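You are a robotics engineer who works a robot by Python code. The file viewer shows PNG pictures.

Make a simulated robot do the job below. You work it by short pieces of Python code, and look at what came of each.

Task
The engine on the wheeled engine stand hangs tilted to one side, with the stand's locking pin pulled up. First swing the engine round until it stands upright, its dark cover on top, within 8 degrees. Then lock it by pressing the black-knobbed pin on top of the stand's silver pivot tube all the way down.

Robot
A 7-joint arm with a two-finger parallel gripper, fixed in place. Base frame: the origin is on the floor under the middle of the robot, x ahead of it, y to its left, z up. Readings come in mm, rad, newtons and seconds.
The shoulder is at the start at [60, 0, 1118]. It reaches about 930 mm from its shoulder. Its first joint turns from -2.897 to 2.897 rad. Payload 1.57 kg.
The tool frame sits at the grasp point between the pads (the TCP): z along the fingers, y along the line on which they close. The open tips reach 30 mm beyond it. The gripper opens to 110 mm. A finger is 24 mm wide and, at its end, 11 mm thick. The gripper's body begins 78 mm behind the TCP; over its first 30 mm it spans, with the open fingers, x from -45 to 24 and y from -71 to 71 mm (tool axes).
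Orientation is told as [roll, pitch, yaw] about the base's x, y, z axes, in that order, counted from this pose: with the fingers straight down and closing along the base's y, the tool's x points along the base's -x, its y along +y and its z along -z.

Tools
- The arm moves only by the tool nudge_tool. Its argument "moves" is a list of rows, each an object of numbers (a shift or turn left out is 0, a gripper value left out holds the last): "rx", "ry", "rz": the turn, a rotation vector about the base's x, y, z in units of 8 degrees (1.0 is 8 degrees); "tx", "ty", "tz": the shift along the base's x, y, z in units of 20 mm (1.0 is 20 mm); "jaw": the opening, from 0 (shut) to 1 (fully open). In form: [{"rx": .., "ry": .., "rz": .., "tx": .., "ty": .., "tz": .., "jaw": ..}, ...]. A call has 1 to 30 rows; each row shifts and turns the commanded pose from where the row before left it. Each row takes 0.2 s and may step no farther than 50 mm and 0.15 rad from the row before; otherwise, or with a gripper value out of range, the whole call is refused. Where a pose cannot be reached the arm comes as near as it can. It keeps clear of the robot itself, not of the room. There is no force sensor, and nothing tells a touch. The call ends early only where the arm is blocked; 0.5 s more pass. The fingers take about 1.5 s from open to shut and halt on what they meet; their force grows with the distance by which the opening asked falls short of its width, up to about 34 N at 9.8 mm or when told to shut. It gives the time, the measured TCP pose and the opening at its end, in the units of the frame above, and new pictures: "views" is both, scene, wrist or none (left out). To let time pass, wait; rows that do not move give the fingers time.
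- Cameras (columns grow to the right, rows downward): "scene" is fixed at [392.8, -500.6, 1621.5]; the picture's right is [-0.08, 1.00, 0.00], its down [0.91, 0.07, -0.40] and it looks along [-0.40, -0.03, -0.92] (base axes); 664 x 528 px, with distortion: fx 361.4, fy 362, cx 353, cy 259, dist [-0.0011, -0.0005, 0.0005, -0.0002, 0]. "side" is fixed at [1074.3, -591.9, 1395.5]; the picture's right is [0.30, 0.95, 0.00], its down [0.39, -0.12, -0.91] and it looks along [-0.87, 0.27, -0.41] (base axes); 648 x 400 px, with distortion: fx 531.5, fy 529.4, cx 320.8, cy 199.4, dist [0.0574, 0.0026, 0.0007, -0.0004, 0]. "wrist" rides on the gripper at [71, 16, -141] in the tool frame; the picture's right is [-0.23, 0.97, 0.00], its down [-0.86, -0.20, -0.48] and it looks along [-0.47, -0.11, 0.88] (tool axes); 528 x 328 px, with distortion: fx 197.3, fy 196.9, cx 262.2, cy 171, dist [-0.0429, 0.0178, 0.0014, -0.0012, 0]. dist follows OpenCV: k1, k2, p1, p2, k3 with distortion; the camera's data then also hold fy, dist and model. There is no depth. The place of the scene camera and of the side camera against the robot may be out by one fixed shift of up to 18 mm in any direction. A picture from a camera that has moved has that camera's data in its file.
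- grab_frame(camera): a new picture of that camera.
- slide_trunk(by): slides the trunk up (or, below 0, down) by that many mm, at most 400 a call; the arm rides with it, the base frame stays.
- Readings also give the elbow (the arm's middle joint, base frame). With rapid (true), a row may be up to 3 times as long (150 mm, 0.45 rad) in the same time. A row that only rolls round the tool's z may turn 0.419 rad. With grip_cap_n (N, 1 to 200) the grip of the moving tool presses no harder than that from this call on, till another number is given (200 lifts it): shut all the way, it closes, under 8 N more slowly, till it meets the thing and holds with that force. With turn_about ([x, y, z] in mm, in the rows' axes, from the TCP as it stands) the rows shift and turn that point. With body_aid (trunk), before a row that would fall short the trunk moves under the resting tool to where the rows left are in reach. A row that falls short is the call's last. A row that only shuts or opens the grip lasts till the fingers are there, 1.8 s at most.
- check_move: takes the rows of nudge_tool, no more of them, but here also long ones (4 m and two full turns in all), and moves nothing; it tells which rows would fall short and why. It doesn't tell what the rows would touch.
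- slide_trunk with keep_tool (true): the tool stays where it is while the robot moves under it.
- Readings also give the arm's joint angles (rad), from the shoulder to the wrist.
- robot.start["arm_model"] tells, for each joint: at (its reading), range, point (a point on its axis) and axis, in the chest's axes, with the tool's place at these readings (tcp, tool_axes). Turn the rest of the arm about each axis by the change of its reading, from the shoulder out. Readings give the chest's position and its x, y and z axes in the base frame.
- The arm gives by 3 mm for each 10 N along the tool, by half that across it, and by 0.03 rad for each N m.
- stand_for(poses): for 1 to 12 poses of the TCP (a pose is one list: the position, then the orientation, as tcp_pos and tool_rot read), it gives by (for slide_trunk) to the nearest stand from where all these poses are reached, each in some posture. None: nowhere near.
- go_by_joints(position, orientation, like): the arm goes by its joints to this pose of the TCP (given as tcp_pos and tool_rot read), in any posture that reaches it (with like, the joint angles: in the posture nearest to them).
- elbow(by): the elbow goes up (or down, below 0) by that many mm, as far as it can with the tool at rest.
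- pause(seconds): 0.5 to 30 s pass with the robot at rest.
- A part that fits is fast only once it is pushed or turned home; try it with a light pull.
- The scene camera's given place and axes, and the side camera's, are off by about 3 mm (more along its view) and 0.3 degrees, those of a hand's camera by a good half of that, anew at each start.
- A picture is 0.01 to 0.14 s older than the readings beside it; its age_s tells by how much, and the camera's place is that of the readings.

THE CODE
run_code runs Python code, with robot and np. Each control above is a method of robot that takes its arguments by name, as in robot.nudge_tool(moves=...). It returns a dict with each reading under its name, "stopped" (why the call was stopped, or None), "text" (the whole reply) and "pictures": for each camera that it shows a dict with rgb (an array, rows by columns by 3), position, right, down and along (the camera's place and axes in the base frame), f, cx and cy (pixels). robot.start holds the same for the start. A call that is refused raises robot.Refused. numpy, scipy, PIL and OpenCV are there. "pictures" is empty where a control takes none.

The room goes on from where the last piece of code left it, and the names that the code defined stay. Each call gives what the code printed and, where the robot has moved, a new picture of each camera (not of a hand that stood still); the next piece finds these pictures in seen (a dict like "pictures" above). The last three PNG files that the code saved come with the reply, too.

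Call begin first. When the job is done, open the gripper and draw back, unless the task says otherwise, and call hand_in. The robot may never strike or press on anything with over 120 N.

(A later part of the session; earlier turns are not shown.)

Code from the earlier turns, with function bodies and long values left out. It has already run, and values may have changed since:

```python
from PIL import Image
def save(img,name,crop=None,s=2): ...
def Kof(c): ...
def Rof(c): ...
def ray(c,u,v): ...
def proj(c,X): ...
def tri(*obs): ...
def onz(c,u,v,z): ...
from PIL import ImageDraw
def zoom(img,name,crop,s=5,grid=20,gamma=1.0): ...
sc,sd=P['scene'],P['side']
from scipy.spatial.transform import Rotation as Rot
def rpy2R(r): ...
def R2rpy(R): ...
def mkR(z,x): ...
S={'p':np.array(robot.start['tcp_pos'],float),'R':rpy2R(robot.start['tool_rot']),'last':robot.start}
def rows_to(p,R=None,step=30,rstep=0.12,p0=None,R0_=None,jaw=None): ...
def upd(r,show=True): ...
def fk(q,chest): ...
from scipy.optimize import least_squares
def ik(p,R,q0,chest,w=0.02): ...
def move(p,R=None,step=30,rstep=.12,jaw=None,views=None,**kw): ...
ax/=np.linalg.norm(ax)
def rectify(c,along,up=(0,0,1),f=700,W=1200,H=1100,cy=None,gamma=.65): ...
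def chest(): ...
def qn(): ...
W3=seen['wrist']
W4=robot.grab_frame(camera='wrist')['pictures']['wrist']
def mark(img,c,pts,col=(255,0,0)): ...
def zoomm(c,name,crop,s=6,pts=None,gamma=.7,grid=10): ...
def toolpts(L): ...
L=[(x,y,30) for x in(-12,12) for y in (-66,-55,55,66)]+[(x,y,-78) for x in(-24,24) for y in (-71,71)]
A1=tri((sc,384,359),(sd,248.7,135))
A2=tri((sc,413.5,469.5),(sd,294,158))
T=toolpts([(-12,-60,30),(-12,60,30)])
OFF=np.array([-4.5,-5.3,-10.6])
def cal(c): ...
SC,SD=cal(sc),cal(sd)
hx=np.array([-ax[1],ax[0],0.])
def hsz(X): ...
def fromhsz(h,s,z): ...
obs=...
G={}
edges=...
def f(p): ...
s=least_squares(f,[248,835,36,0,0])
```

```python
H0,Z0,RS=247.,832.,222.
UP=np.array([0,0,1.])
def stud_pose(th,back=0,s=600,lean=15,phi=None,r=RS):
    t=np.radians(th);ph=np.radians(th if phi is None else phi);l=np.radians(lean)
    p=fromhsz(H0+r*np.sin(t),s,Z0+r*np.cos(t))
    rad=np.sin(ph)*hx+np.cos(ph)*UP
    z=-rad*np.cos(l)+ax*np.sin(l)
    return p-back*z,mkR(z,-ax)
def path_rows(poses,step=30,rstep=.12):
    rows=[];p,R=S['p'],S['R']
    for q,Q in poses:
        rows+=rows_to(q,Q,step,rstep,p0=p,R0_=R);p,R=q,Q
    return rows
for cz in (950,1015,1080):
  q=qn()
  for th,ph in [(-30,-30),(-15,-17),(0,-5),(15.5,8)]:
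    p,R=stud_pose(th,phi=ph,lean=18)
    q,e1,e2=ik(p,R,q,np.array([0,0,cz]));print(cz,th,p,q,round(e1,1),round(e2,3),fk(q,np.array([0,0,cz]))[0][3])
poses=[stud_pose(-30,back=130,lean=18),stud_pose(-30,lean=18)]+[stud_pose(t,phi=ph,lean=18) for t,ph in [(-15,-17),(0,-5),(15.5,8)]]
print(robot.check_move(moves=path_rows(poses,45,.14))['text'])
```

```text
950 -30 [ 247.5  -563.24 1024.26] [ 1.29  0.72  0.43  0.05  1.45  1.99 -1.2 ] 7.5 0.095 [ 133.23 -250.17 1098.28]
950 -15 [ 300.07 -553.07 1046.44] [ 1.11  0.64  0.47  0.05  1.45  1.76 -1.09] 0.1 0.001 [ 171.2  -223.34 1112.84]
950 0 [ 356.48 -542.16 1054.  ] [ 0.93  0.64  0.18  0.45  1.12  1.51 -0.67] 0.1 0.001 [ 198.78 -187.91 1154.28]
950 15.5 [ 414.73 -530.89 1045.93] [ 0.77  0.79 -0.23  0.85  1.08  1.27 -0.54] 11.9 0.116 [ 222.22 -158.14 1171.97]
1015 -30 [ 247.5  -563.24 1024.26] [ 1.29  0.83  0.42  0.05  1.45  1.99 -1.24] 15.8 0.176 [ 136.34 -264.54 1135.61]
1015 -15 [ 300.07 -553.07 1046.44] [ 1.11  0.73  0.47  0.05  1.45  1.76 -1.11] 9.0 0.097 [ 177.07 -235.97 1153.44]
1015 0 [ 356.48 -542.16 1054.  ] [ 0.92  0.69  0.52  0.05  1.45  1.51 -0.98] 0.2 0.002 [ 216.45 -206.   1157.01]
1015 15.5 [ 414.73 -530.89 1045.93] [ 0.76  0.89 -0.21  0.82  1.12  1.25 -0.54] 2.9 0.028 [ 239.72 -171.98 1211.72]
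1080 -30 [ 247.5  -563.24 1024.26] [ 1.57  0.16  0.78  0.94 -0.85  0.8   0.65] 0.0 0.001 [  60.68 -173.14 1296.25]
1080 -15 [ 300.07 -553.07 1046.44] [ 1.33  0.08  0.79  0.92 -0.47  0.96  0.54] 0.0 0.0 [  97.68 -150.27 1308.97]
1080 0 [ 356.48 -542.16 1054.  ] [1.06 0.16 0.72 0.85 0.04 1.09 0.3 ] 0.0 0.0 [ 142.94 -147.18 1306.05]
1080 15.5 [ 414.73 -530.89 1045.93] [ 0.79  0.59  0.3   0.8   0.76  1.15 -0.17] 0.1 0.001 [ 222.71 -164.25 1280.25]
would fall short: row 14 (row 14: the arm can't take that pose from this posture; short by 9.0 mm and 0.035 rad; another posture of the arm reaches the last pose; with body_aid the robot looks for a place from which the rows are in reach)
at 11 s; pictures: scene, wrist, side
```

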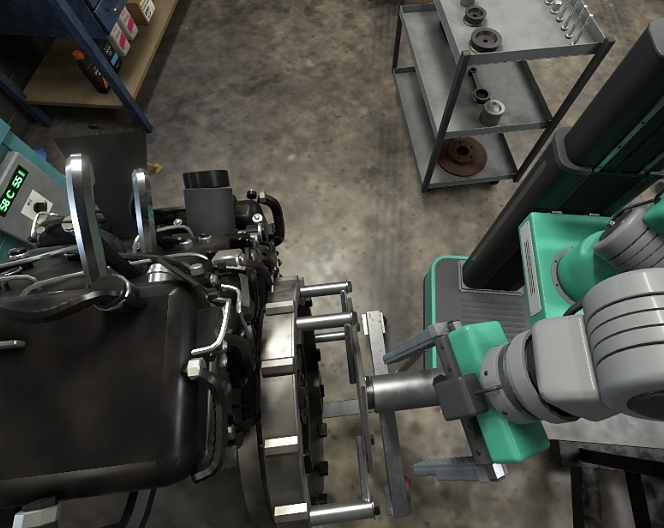

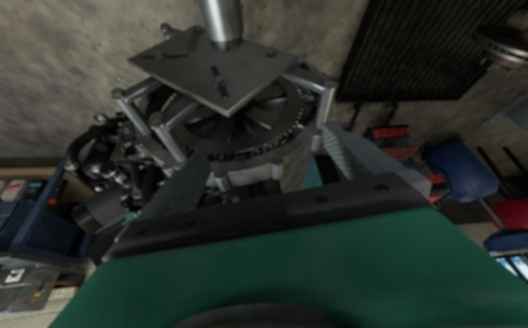

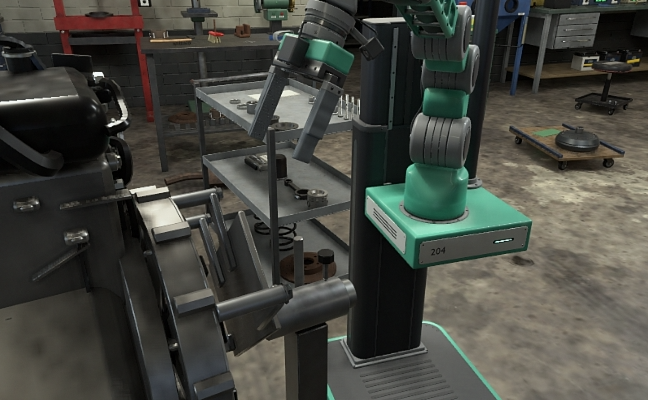

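```python
r=upd(robot.slide_trunk(by=65))
pH,RH=stud_pose(-30,back=200,lean=18); pH=pH-ax*30
qH,e1,e2=ik(pH,RH,np.array([1.5,0.1,0.6,1.1,-0.8,0.9,0.65]),chest());print(pH,hsz(pH),qH,e1,e2)
for t in np.linspace(0,1,6):
    pts,Rt=fk(qn()*(1-t)+qH*t,chest());print(t,hsz(pts[-1]),pts[2],hsz(pts[5]))
```

```text
t 12.1 tcp [369.3, -430.3, 1233.8] rot [-0.002, -0.493, -1.247] open 109.9 q [0.71, -0.18, 0.901, 0.581, 0.997, 1.276, -0.492] elbow [138.5, -64.3, 1320.5] stopped None
[ 136.69 -491.18 1188.99] [  40.89  508.2  1188.99] [ 1.86  0.24  0.16  1.19 -1.45  0.97  1.04] 0.07512661547776123 0.0007592235974872726
0.0 [ 280.8   492.91 1233.5 ] [  38.66   17.3  1229.87] [ 266.03  378.75 1447.51]
0.2 [ 231.64  565.77 1237.57] [  50.99   11.26 1231.67] [ 217.88  439.43 1444.69]
0.4 [ 181.45  607.33 1230.42] [  59.08    1.02 1232.39] [ 156.01  478.24 1434.72]
0.6000000000000001 [ 131.8   612.57 1215.18] [  61.76  -11.66 1232.03] [  83.51  491.14 1420.05]
0.8 [  84.49  579.08 1198.77] [  58.51  -24.7  1230.59] [   4.9   475.99 1403.92]
1.0 [  40.93  508.18 1188.92] [  49.49  -35.97 1228.09] [ -74.56  432.98 1389.06]
at 12 s; pictures: scene, wrist, side
```

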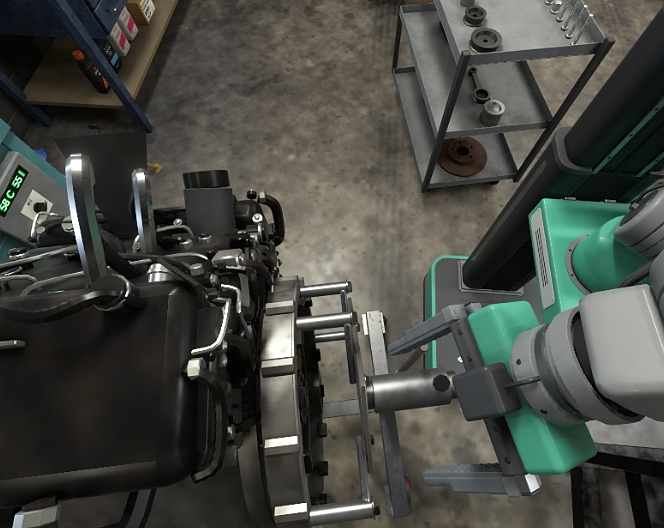

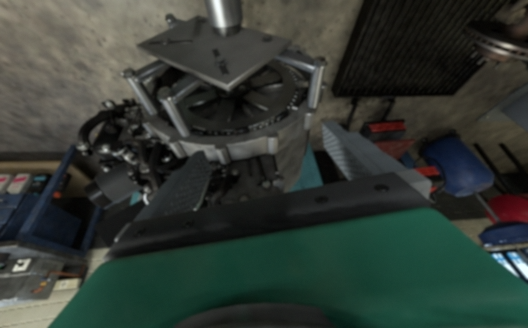

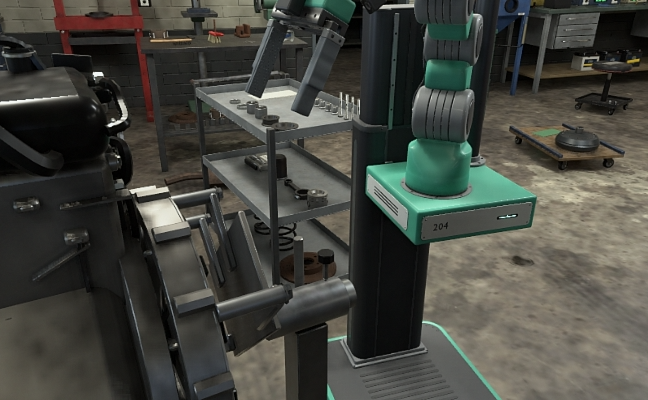

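```python
pM,RM=stud_pose(-5,back=160,lean=18); pM=pM-ax*30
qM,e1,e2=ik(pM,RM,np.array([1.1,0.0,0.6,1.2,0,1.1,0.3]),chest());print(pM,hsz(pM),qM,e1,e2)
for t in np.linspace(0,1,6):
    pts,Rt=fk(qn()*(1-t)+qM*t,chest());print(t,hsz(pts[-1]),pts[2],hsz(pts[5]))
r=upd(robot.go_by_joints(position=[float(x) for x in pM],orientation=[float(x) for x in R2rpy(RM)],like=[float(x) for x in qM]))
poses=[stud_pose(-30,back=110,lean=18),stud_pose(-30,lean=18)]+[stud_pose(t,phi=ph,lean=18) for t,ph in [(-15,-17),(0,-5),(15.5,8)]]
print(robot.check_move(moves=path_rows(poses,45,.14))['text'])
```

```text
[ 309.37 -470.35 1204.75] [ 214.39  520.56 1204.75] [ 1.06 -0.04  0.44  1.07  0.08  1.34  0.25] 0.006334654187838312 9.998494065724484e-05
0.0 [ 280.8   492.91 1233.5 ] [  38.66   17.3  1229.87] [ 266.03  378.75 1447.51]
0.2 [ 269.84  508.06 1232.01] [  43.12   15.67 1230.61] [ 254.27  398.37 1448.28]
0.4 [ 257.68  518.45 1228.01] [  47.24   13.5  1231.22] [ 241.1   415.06 1447.29]
0.6000000000000001 [ 244.31  524.   1221.84] [  50.96   10.84 1231.7 ] [ 226.62  428.59 1444.63]
0.8 [ 229.84  524.68 1213.93] [  54.24    7.73 1232.06] [ 210.93  438.78 1440.45]
1.0 [ 214.39  520.56 1204.74] [  57.03    4.23 1232.29] [ 194.19  445.5  1434.97]
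t 13.9 tcp [309.1, -470.2, 1204.8] rot [0.095, -0.313, -1.406] open 109.9 q [1.063, -0.276, 1.08, 0.602, 0.093, 1.408, 0.234] elbow [106.0, -82.2, 1338.5] stopped None
every row is in reach
at 14 s; pictures: scene, wrist, side
```

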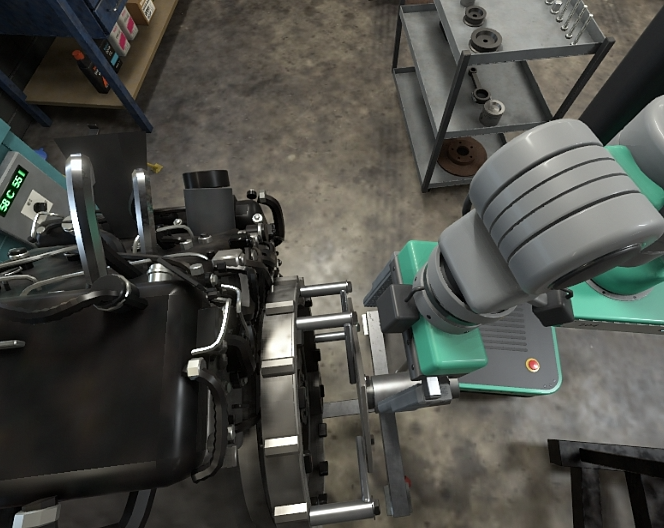

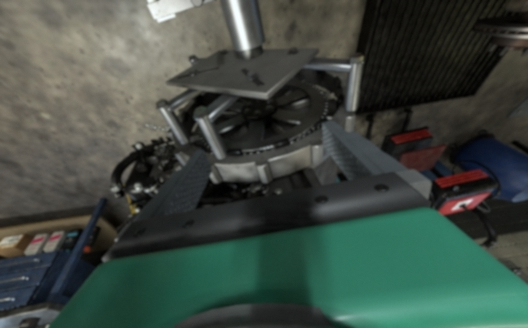

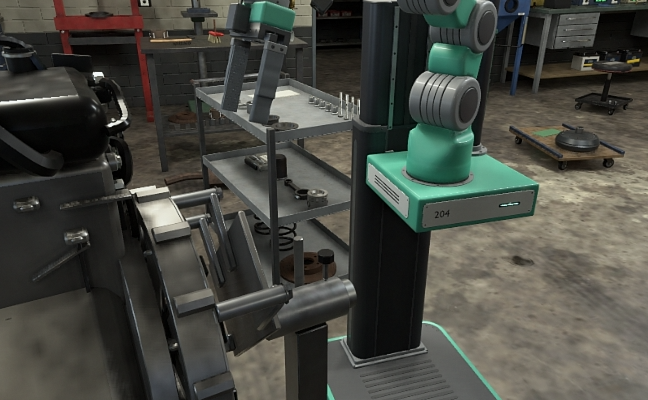

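```python
p,R=stud_pose(-30,back=80,lean=18)
r=move(p,R,step=20,rstep=.07,jaw=0.55,views='wrist'); print(p, r['chest position'])
W5=r['pictures']['wrist']
st=[fromhsz(H0+RS*np.sin(np.radians(-30.1)),s_,Z0+RS*np.cos(np.radians(-30.1))) for s_ in (548,575,600,625,647)]
zoomm(W5,'a.png',(140,0,400,220),s=5,pts=np.array(st),grid=20)
```

```text
t 16.2 tcp [206.2, -545.7, 1090.8] rot [0.543, -0.275, -1.538] open 60.7 q [1.667, 0.065, 0.84, 0.864, -1.035, 0.888, 0.771] elbow [45.5, -158.8, 1317.9] stopped None
[ 205.45 -546.2  1090.15] [-0.5, 1.4, 1094.8]
at 16 s; pictures: scene, wrist, side, a.png
```

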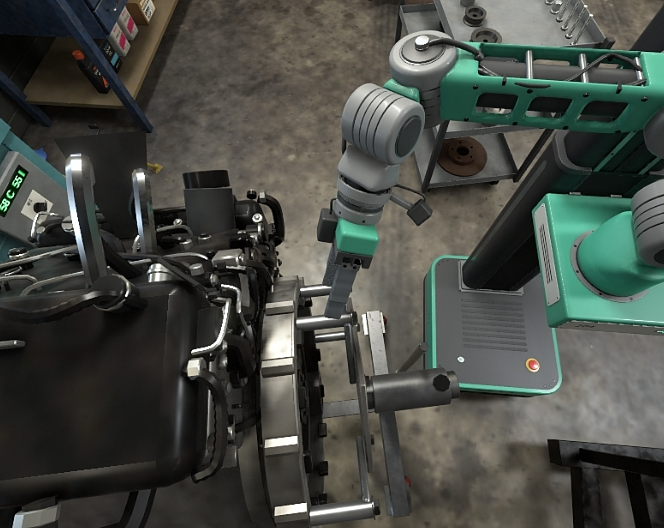

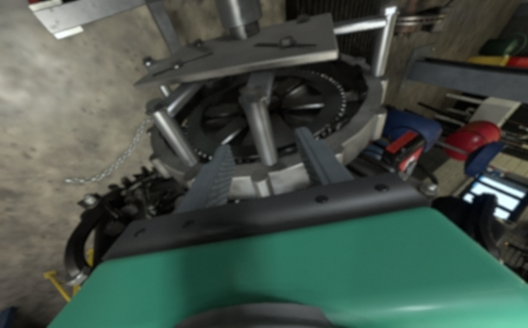

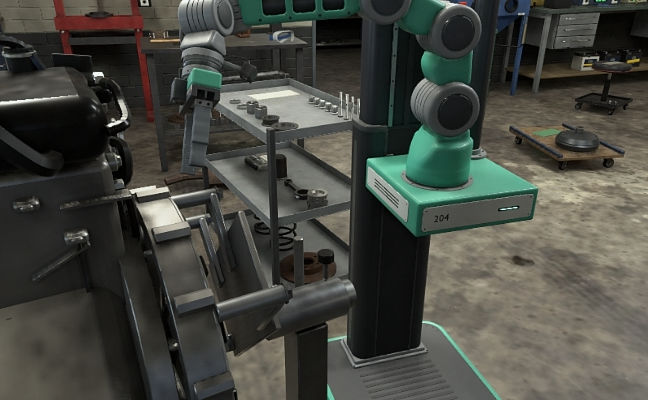

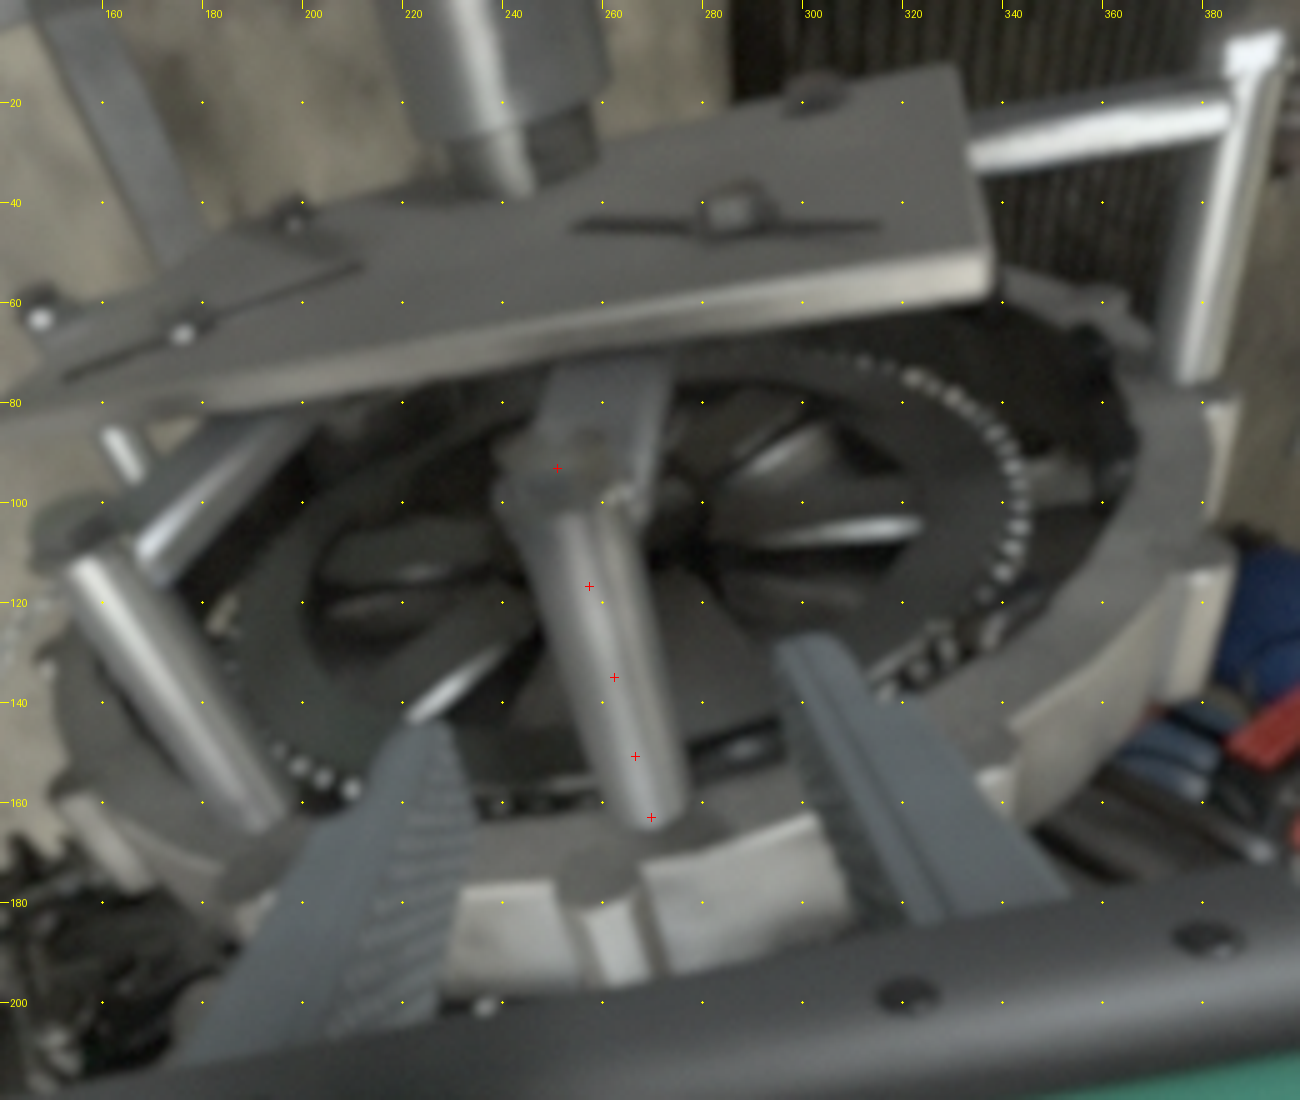

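```python
C={'p':S['p'].copy(),'R':S['R'].copy()}
def go(poses,step=10,rstep=.05,jaw=None,views=None,**kw):
    rows=[];p,R=C['p'],C['R']
    for q,Q in poses:
        rows+=rows_to(q,Q,step,rstep,p0=p,R0_=R,jaw=jaw);p,R=np.array(q,float),(R if Q is None else Q)
    a=dict(moves=rows,**kw)
    if views:a['views']=views
    r=upd(robot.nudge_tool(**a))
    if r['stopped'] or 'out of reach' in r['text']: print('!!',r['text'])
    if r['stopped']: C['p'],C['R']=S['p'].copy(),S['R'].copy()
    else: C['p'],C['R']=p,R
    e=S['p']-C['p'];print('   err tool',C['R'].T@e,'rot',np.degrees(C['R'].T@Rot.from_matrix(S['R']@C['R'].T).as_rotvec()),'hsz',hsz(S['p']))
    return r,e
for b in (45,30,15,0):
    r,e=go([stud_pose(-30,back=b,lean=18)],step=8)
    if np.linalg.norm(e)>3 or r['stopped']: break
```

```text
t 17.6 tcp [223.2, -554.2, 1061.4] rot [0.54, -0.265, -1.539] open 60.7 q [1.625, 0.096, 0.867, 0.841, -0.97, 0.867, 0.74] elbow [50.4, -163.5, 1304.8] stopped None
   err tool [-0.53 -0.6  -0.29] rot [0.29 0.34 0.09] hsz [ 113.86  586.51 1061.4 ]
t 18.5 tcp [230.7, -556.2, 1048.9] rot [0.54, -0.265, -1.539] open 60.7 q [1.607, 0.105, 0.878, 0.827, -0.949, 0.862, 0.737] elbow [54.8, -168.6, 1295.3] stopped None
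   err tool [ 0.67 -0.8  -0.63] rot [0.29 0.34 0.09] hsz [ 120.84  589.9  1048.9 ]
t 19.2 tcp [239.6, -559.9, 1036.5] rot [0.54, -0.266, -1.538] open 60.7 q [1.588, 0.115, 0.894, 0.824, -0.913, 0.843, 0.712] elbow [56.1, -170.1, 1290.3] stopped None
   err tool [ 0.17 -0.05  0.05] rot [0.28 0.32 0.02] hsz [ 128.88  595.22 1036.5 ]
t 20.1 tcp [245.7, -562.9, 1024.5] rot [0.541, -0.264, -1.539] open 60.7 q [1.571, 0.131, 0.906, 0.817, -0.88, 0.826, 0.691] elbow [60.6, -173.0, 1284.2] stopped None
   err tool [ 0.32 -1.35 -1.22] rot [0.24 0.39 0.12] hsz [ 134.3   599.32 1024.5 ]
at 20 s; pictures: scene, wrist, side
```

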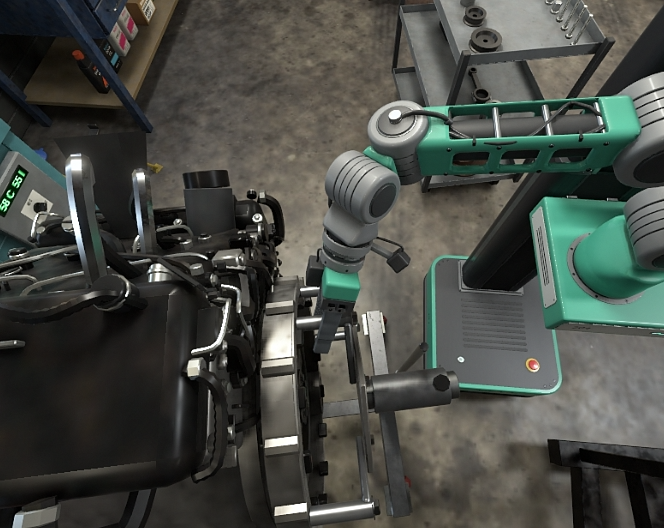

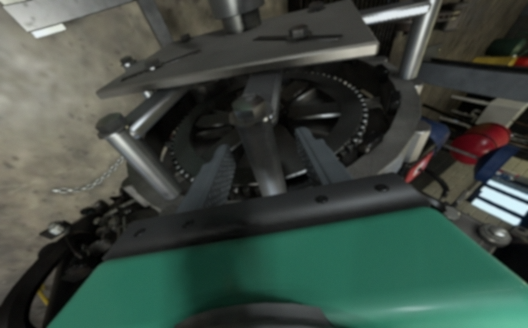

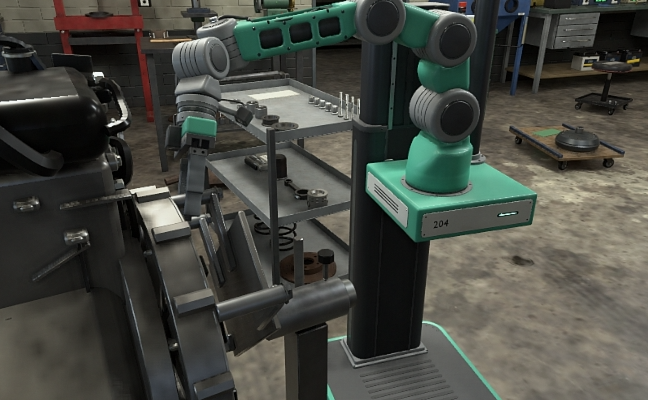

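```python
r=upd(robot.nudge_tool(moves=[{'jaw':0.0}]))
r=upd(robot.nudge_tool(moves=[{}]*3))
def phi_of(th): return -30+(th+30)*38/45.5
def track(sc_,sd_):
    pass
for th in (-28,-26):
    r,e=go([stud_pose(th,phi=phi_of(th),lean=18)],step=3)
    h=hsz(S['p']);print('   angle',np.degrees(np.arctan2(h[0]-H0,h[2]-Z0)),'r',np.hypot(h[0]-H0,h[2]-Z0))
    if np.linalg.norm(e)>8 or r['stopped']: break
```

```text
t 21.3 tcp [245.7, -564.1, 1023.4] rot [0.54, -0.269, -1.539] open 23.2 q [1.569, 0.127, 0.908, 0.82, -0.874, 0.824, 0.688] elbow [58.7, -171.3, 1285.9] stopped None
t 22.0 tcp [245.7, -564.1, 1023.4] rot [0.54, -0.269, -1.539] open 23.2 q [1.569, 0.127, 0.908, 0.82, -0.874, 0.824, 0.688] elbow [58.7, -171.3, 1285.9] stopped None
t 23.0 tcp [245.8, -564.1, 1023.3] rot [0.522, -0.276, -1.537] open 22.8 q [1.552, 0.103, 0.922, 0.829, -0.836, 0.831, 0.667] elbow [62.7, -167.5, 1286.5] stopped None
   err tool [-0.48 -9.82  0.22] rot [-0.29 -0.14  0.19] hsz [ 134.17  600.52 1023.3 ]
   angle -30.532792862829297 r 222.096182455196
at 23 s; pictures: scene, wrist, side
```

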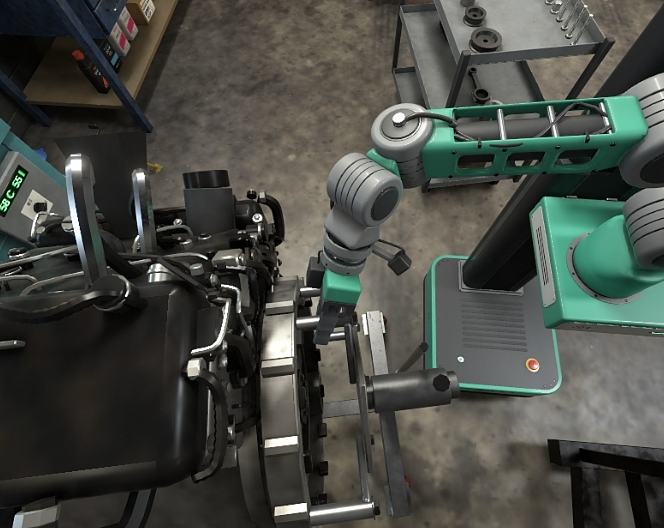

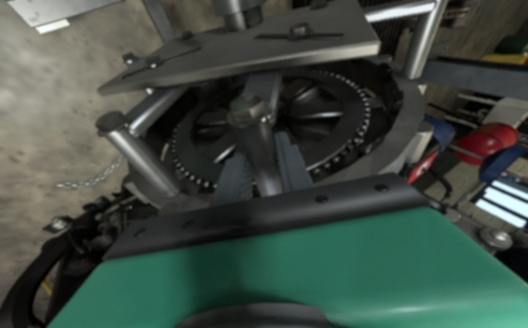

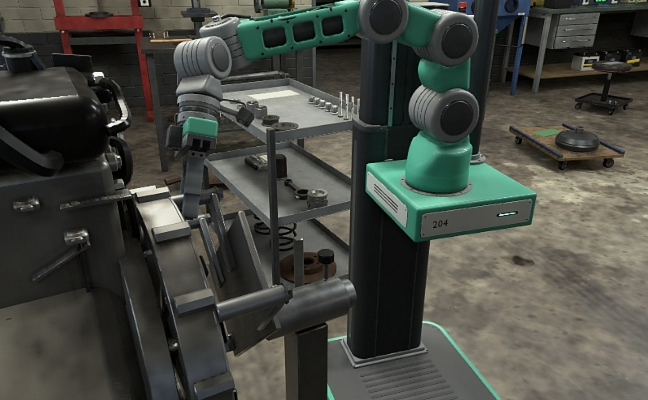

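```python
r=upd(robot.pause(seconds=2))
e=S['p']-C['p'];print(C['R'].T@e, r['text'])
h=hsz(S['p']);print('   angle',np.degrees(np.arctan2(h[0]-H0,h[2]-Z0)),'r',np.hypot(h[0]-H0,h[2]-Z0))
```

```text
t 25.0 tcp [245.9, -564.1, 1023.3] rot [0.521, -0.276, -1.537] open 22.8 q [1.553, 0.101, 0.923, 0.829, -0.834, 0.831, 0.665] elbow [62.7, -167.5, 1286.5] stopped None
[-0.48 -9.73  0.27] t: 25.0
tcp_pos: [245.9, -564.1, 1023.3]
tool_rot: [0.521, -0.276, -1.537]
opening: 22.8
joint angles: [1.553, 0.101, 0.923, 0.829, -0.834, 0.831, 0.665]
elbow: [62.7, -167.5, 1286.5]
trunk travel left (down, up): [-488.0, 102.0]
chest position: [-1.7, -1.2, 1081.5]
chest axes: [[1.0, -0.0002, 0.0014], [0.0002, 1.0, 0.0009], [-0.0014, -0.0009, 1.0]]
   angle -30.510971977084314 r 222.0463204452784
at 25 s; pictures: scene, wrist, side
```

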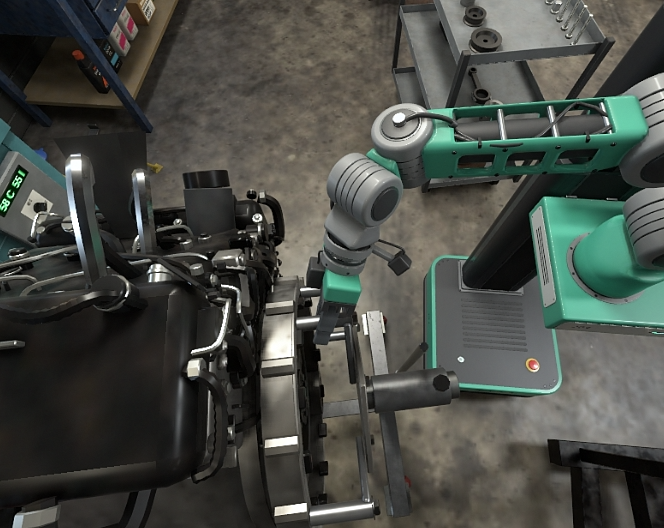

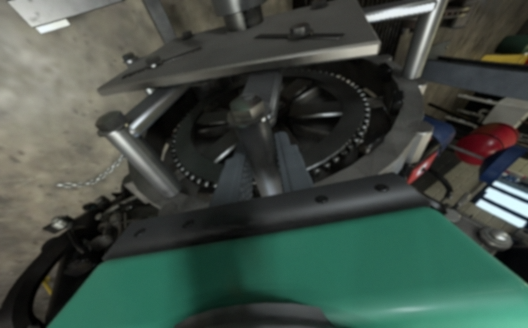

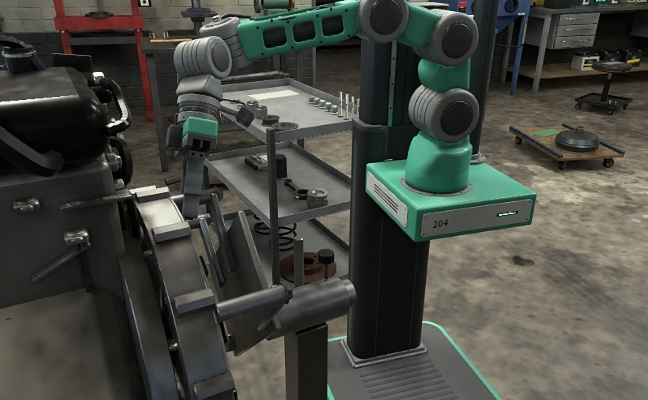

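```python
def ang():
    h=hsz(S['p']);return round(float(np.degrees(np.arctan2(h[0]-H0,h[2]-Z0))),2),round(float(np.hypot(h[0]-H0,h[2]-Z0)),1)
for th in (-27.68,-27.36):
    r,e=go([stud_pose(th,phi=phi_of(th),lean=18)],step=0.7)
    print(ang(),r['chest axes'],r['chest position'])
    if np.linalg.norm(e)>12 or r['stopped']: break
```

```text
t 25.6 tcp [245.9, -564.1, 1023.3] rot [0.513, -0.275, -1.535] open 22.8 q [1.55, 0.103, 0.922, 0.826, -0.829, 0.838, 0.663] elbow [62.6, -168.2, 1283.3] stopped None
   err tool [ -0.47 -10.97   0.31] rot [-0.06 -0.04  0.21] hsz [ 134.27  600.54 1023.3 ]
(-30.51, 222.0) [[1.0, 0.0, 0.0013], [0.0, 1.0, 0.0008], [-0.0013, -0.0008, 1.0]] [-1.6, -1.1, 1081.5]
t 26.2 tcp [246.0, -564.1, 1023.3] rot [0.511, -0.275, -1.535] open 22.7 q [1.548, 0.103, 0.922, 0.826, -0.827, 0.838, 0.663] elbow [62.6, -168.2, 1283.3] stopped None
   err tool [ -0.46 -12.12   0.4 ] rot [-0.2  -0.04  0.29] hsz [ 134.36  600.56 1023.3 ]
(-30.49, 222.0) [[1.0, -0.0004, 0.0014], [0.0004, 1.0, 0.0008], [-0.0014, -0.0008, 1.0]] [-1.8, -1.1, 1081.5]
at 26 s; pictures: scene, wrist, side
```

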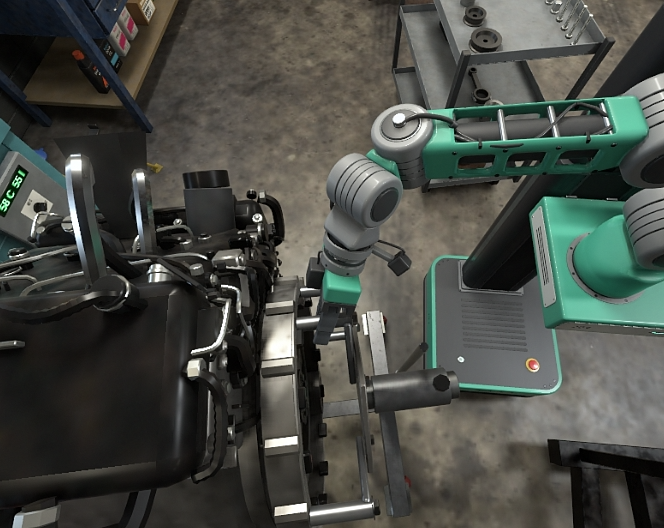

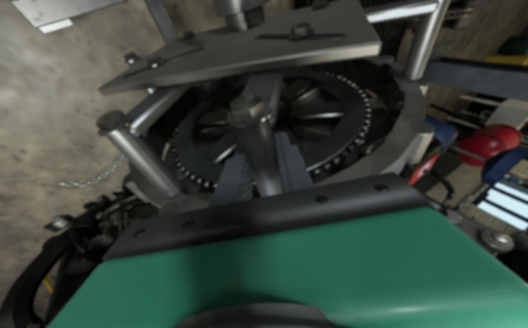

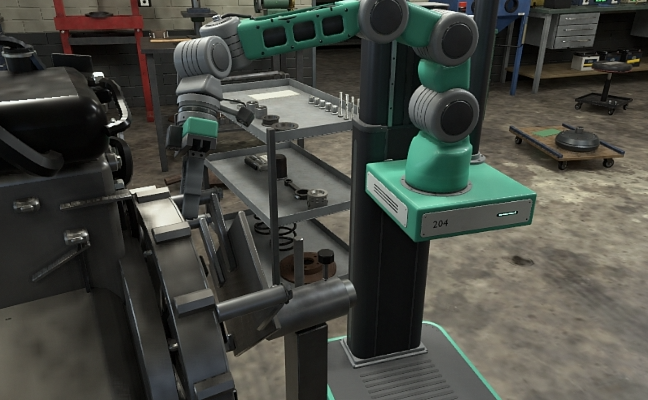

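```python
r,e=go([stud_pose(-30.3,phi=-30,lean=18)],step=3)
print(ang(),r['chest axes'],r['chest position'])
r=upd(robot.nudge_tool(moves=[{'jaw':0.55}]))
r,e=go([stud_pose(-30,back=130,lean=18)],step=15,views='wrist')
print(r['chest axes'],r['chest position'])
for s_ in (780,805,830,860,900):
    for nm,(u,v) in dict(eye1=(76,155),eye2=(140,170),intake=(206,172),blk=(100,135)).items():
        o,d=ray(SC,u,v);X=o+d*(s_-o@ax)/(d@ax);h=hsz(X)
        print(nm,s_,X,'r',round(np.hypot(h[0]-H0,h[2]-Z0)),'ang',round(np.degrees(np.arctan2(h[0]-H0,h[2]-Z0)),1))
```

```text
t 27.3 tcp [246.0, -564.0, 1023.3] rot [0.522, -0.272, -1.534] open 22.8 q [1.562, 0.12, 0.909, 0.824, -0.853, 0.834, 0.674] elbow [60.7, -173.5, 1287.7] stopped None
   err tool [-0.43 -0.72  0.16] rot [ 1.25  0.14 -0.35] hsz [ 134.38  600.46 1023.3 ]
(-30.48, 222.0) [[1.0, 0.0021, -0.0002], [-0.0021, 1.0, 0.0], [0.0002, 0.0, 1.0]] [1.3, 1.2, 1081.9]
t 29.1 tcp [247.3, -563.0, 1023.7] rot [0.543, -0.269, -1.545] open 61.1 q [1.566, 0.113, 0.915, 0.834, -0.862, 0.815, 0.682] elbow [59.4, -170.3, 1285.5] stopped None
t 32.1 tcp [179.0, -536.0, 1131.0] rot [0.543, -0.269, -1.545] open 61.1 q [1.738, 0.133, 0.648, 0.874, -1.229, 0.946, 0.935] elbow [34.6, -155.4, 1321.5] stopped None
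   err tool [-0.35 -0.39  0.28] rot [ 0.21 -0.03  0.26] hsz [  73.92  560.24 1131.  ]
[[1.0, 0.0, 0.0], [0.0, 1.0, 0.0001], [0.0, -0.0001, 1.0]] [0.9, 1.2, 1081.7]
eye1 780 [ 204.52 -754.9  1366.44] r 567 ang -19.5
eye2 780 [ 153.05 -764.85 1278.  ] r 507 ang -28.5
intake 780 [  19.9  -790.62 1096.14] r 461 ang -55.0
blk 780 [ 164.11 -762.71 1345.43] r 563 ang -24.2
eye1 805 [ 182.59 -784.6  1337.27] r 550 ang -23.2
eye2 805 [ 124.98 -795.75 1238.29] r 491 ang -34.1
intake 805 [ -24.05 -824.58 1034.73] r 473 ang -64.6
blk 805 [ 137.36 -793.35 1313.76] r 549 ang -28.6
eye1 830 [ 160.66 -814.31 1308.11] r 535 ang -27.1
eye2 830 [  96.92 -826.64 1198.57] r 479 ang -40.1
intake 830 [ -68.01 -858.55  973.32] r 497 ang -73.5
blk 830 [ 110.61 -823.99 1282.09] r 538 ang -33.2
eye1 860 [ 134.35 -849.95 1273.11] r 521 ang -32.1
eye2 860 [  63.24 -863.71 1150.91] r 473 ang -47.6
intake 860 [-120.75 -899.31  899.62] r 541 ang -82.8
blk 860 [  78.52 -860.76 1244.09] r 530 ang -39.0
eye1 900 [  99.27 -897.48 1226.44] r 508 ang -39.1
eye2 900 [  18.33 -913.14 1087.37] r 477 ang -57.6
intake 900 [-191.07 -953.66  801.36] r 617 ang -92.8
blk 900 [  35.72 -909.78 1193.41] r 528 ang -46.8
at 32 s; pictures: scene, wrist, side
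```

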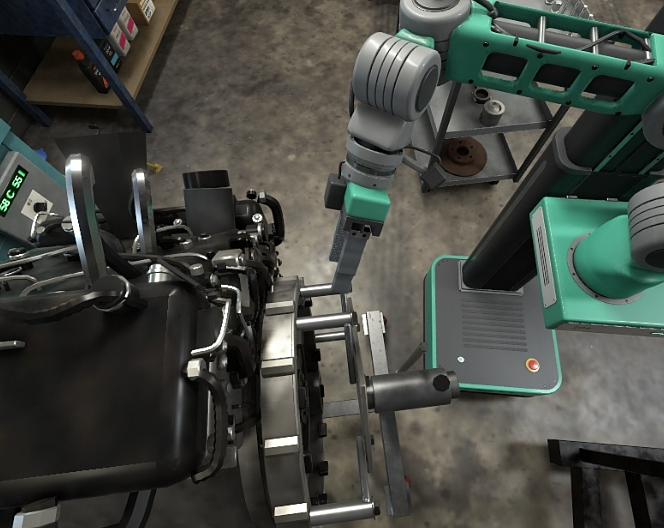

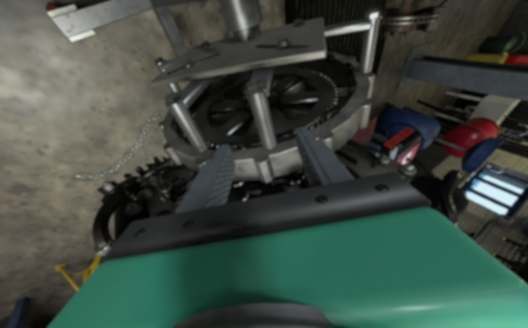

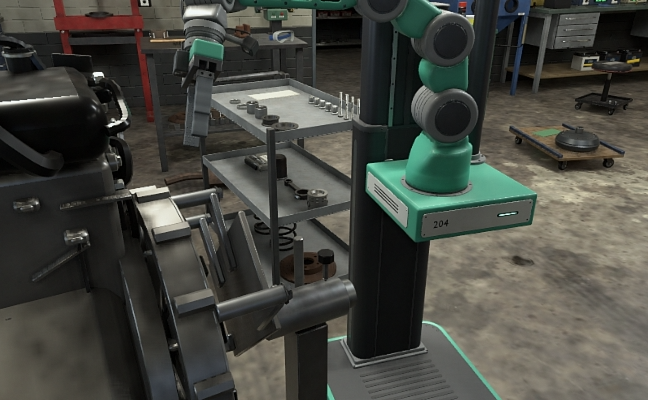

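```python
def chk(poses,step=45,rstep=.14):
    t=robot.check_move(moves=path_rows(poses,step,rstep))['text'];print(t);return t.startswith('every')
pv=[(np.array([110,-560,1290.]),mkR((0.1,-.8,-.55),[0,0,-1]))]
if chk(pv):
    r,e=go(pv,step=20,rstep=.08,jaw=1.0,views='wrist')
    W6=r['pictures']['wrist']
    V6=rectify(W6,ax*.9-UP*.35,f=500,W=1300,H=900,cy=300);Image.fromarray(V6['rgb']).save('a.png');print(W6['position'])
```

```text
every row is in reach
t 34.8 tcp [108.6, -560.8, 1290.0] rot [0.009, -0.969, -1.458] open 109.7 q [1.525, -0.63, 1.044, 0.979, -0.091, 0.778, 0.026] elbow [59.5, -6.7, 1322.6] stopped None
   err tool [-0.35 -1.49  0.51] rot [0.03 0.18 0.37] hsz [   0.09  571.22 1290.  ]
[ 105.5 -404.1 1310.1]
at 35 s; pictures: scene, wrist, side, a.png
```

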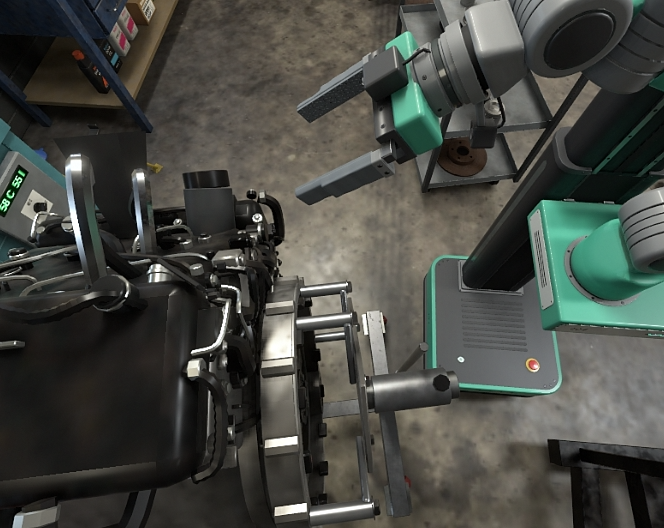

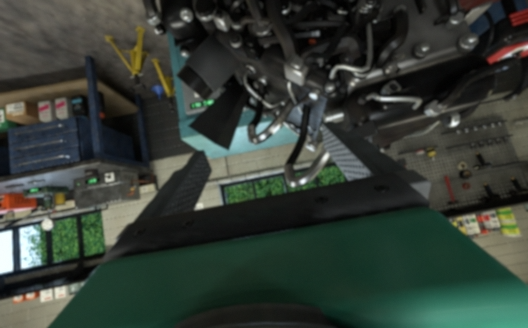

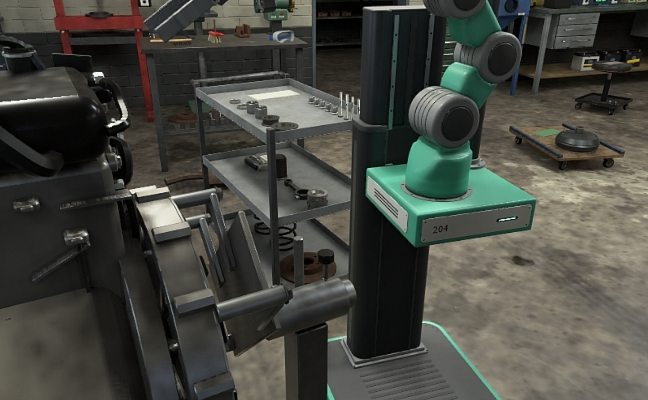

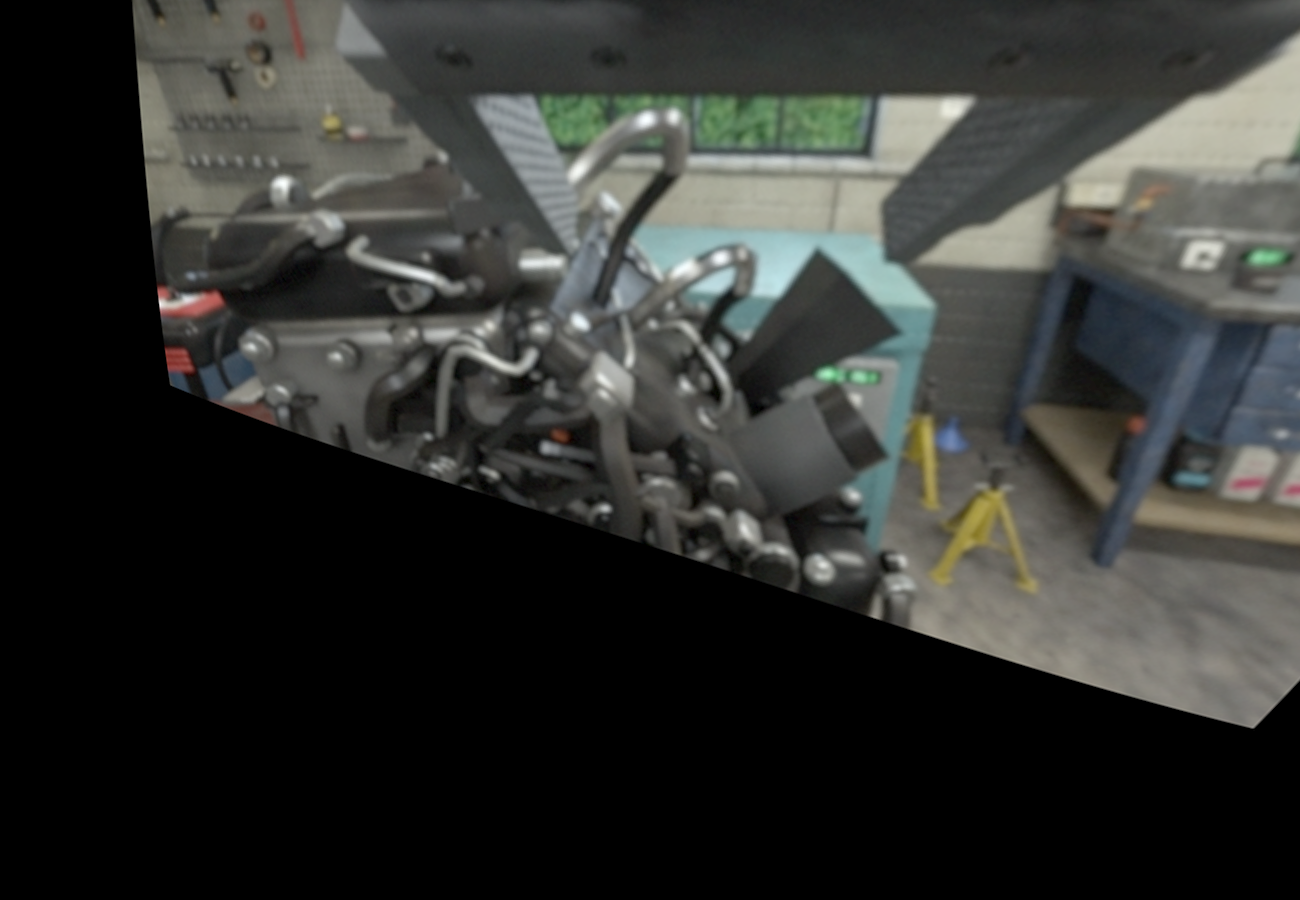

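```python
pv=[(np.array([-90,-590,1200.]),mkR((0.15,-.65,-.75),[0,0,-1]))]
if chk(pv):
    r,e=go(pv,step=20,rstep=.08,views='wrist')
    W7=r['pictures']['wrist']
    V7=rectify(W7,ax*.85-UP*.45,f=500,W=1300,H=900,cy=350);Image.fromarray(V7['rgb']).save('a.png');print(W7['position'])
```

```text
every row is in reach
t 37.8 tcp [-90.3, -590.3, 1199.1] rot [0.006, -0.729, -1.356] open 109.7 q [2.096, -0.061, 0.798, 0.777, -0.796, 0.881, 0.068] elbow [-0.5, -105.3, 1325.1] stopped None
   err tool [ 0.43 -0.36  0.82] rot [ 0.11 -0.12  0.51] hsz [-200.79  562.4  1199.1 ]
[-106.7 -442.6 1257.7]
at 38 s; pictures: scene, wrist, side, a.png
```

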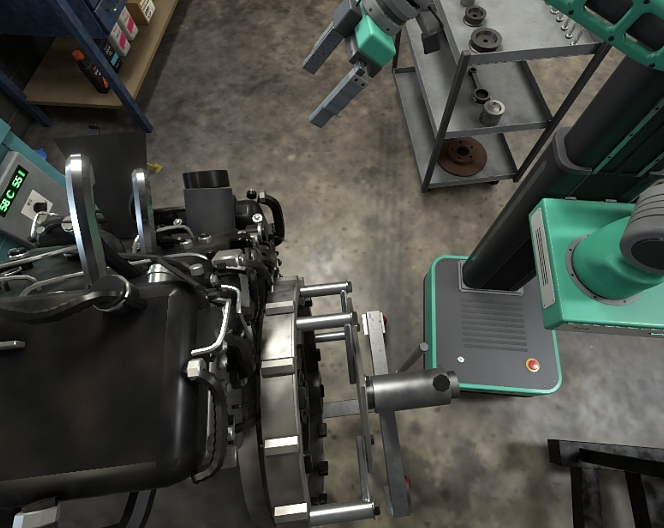

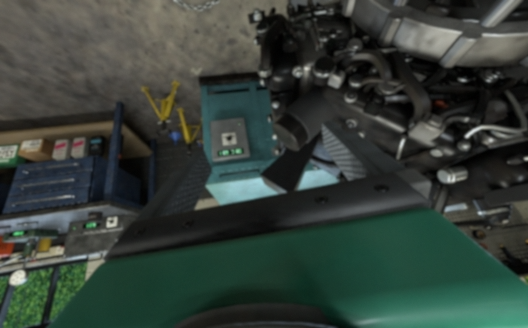

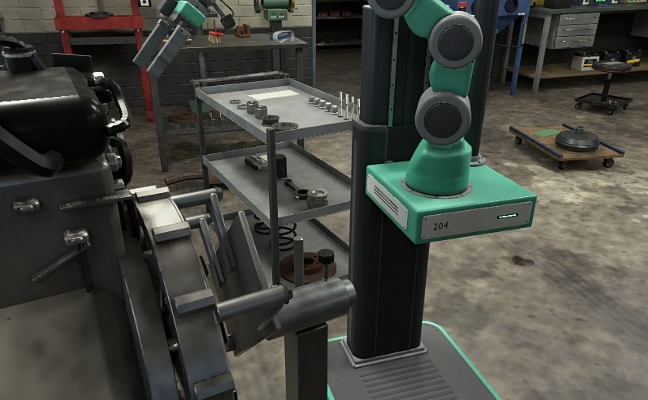

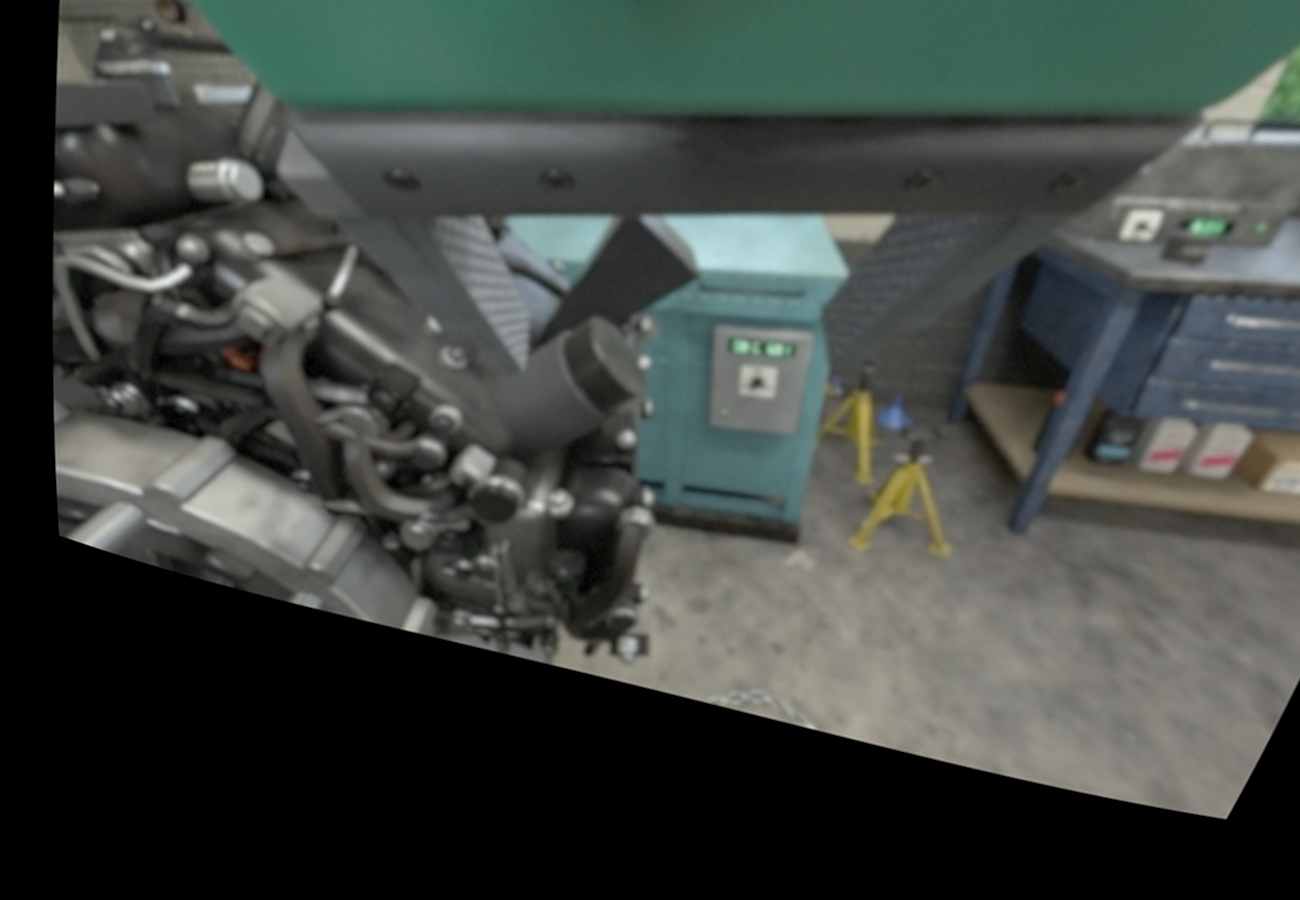

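```python
zoomm(V7,'a.png',(440,280,700,500),s=4,gamma=.8,grid=20)
zoomm(V6,'b.png',(690,340,930,560),s=4,gamma=.8,grid=20)
zoomm(SC,'c.png',(160,150,300,270),s=8,gamma=.55,grid=10)
X,e=tri((V7,616,358),(V6,862,420));print(X,hsz(X),e)
```

```text
[  -7.08 -804.73 1051.91] [-159.82  788.73 1051.91] [0.2, 0.2]
at 38 s; pictures: a.png, b.png, c.png
```

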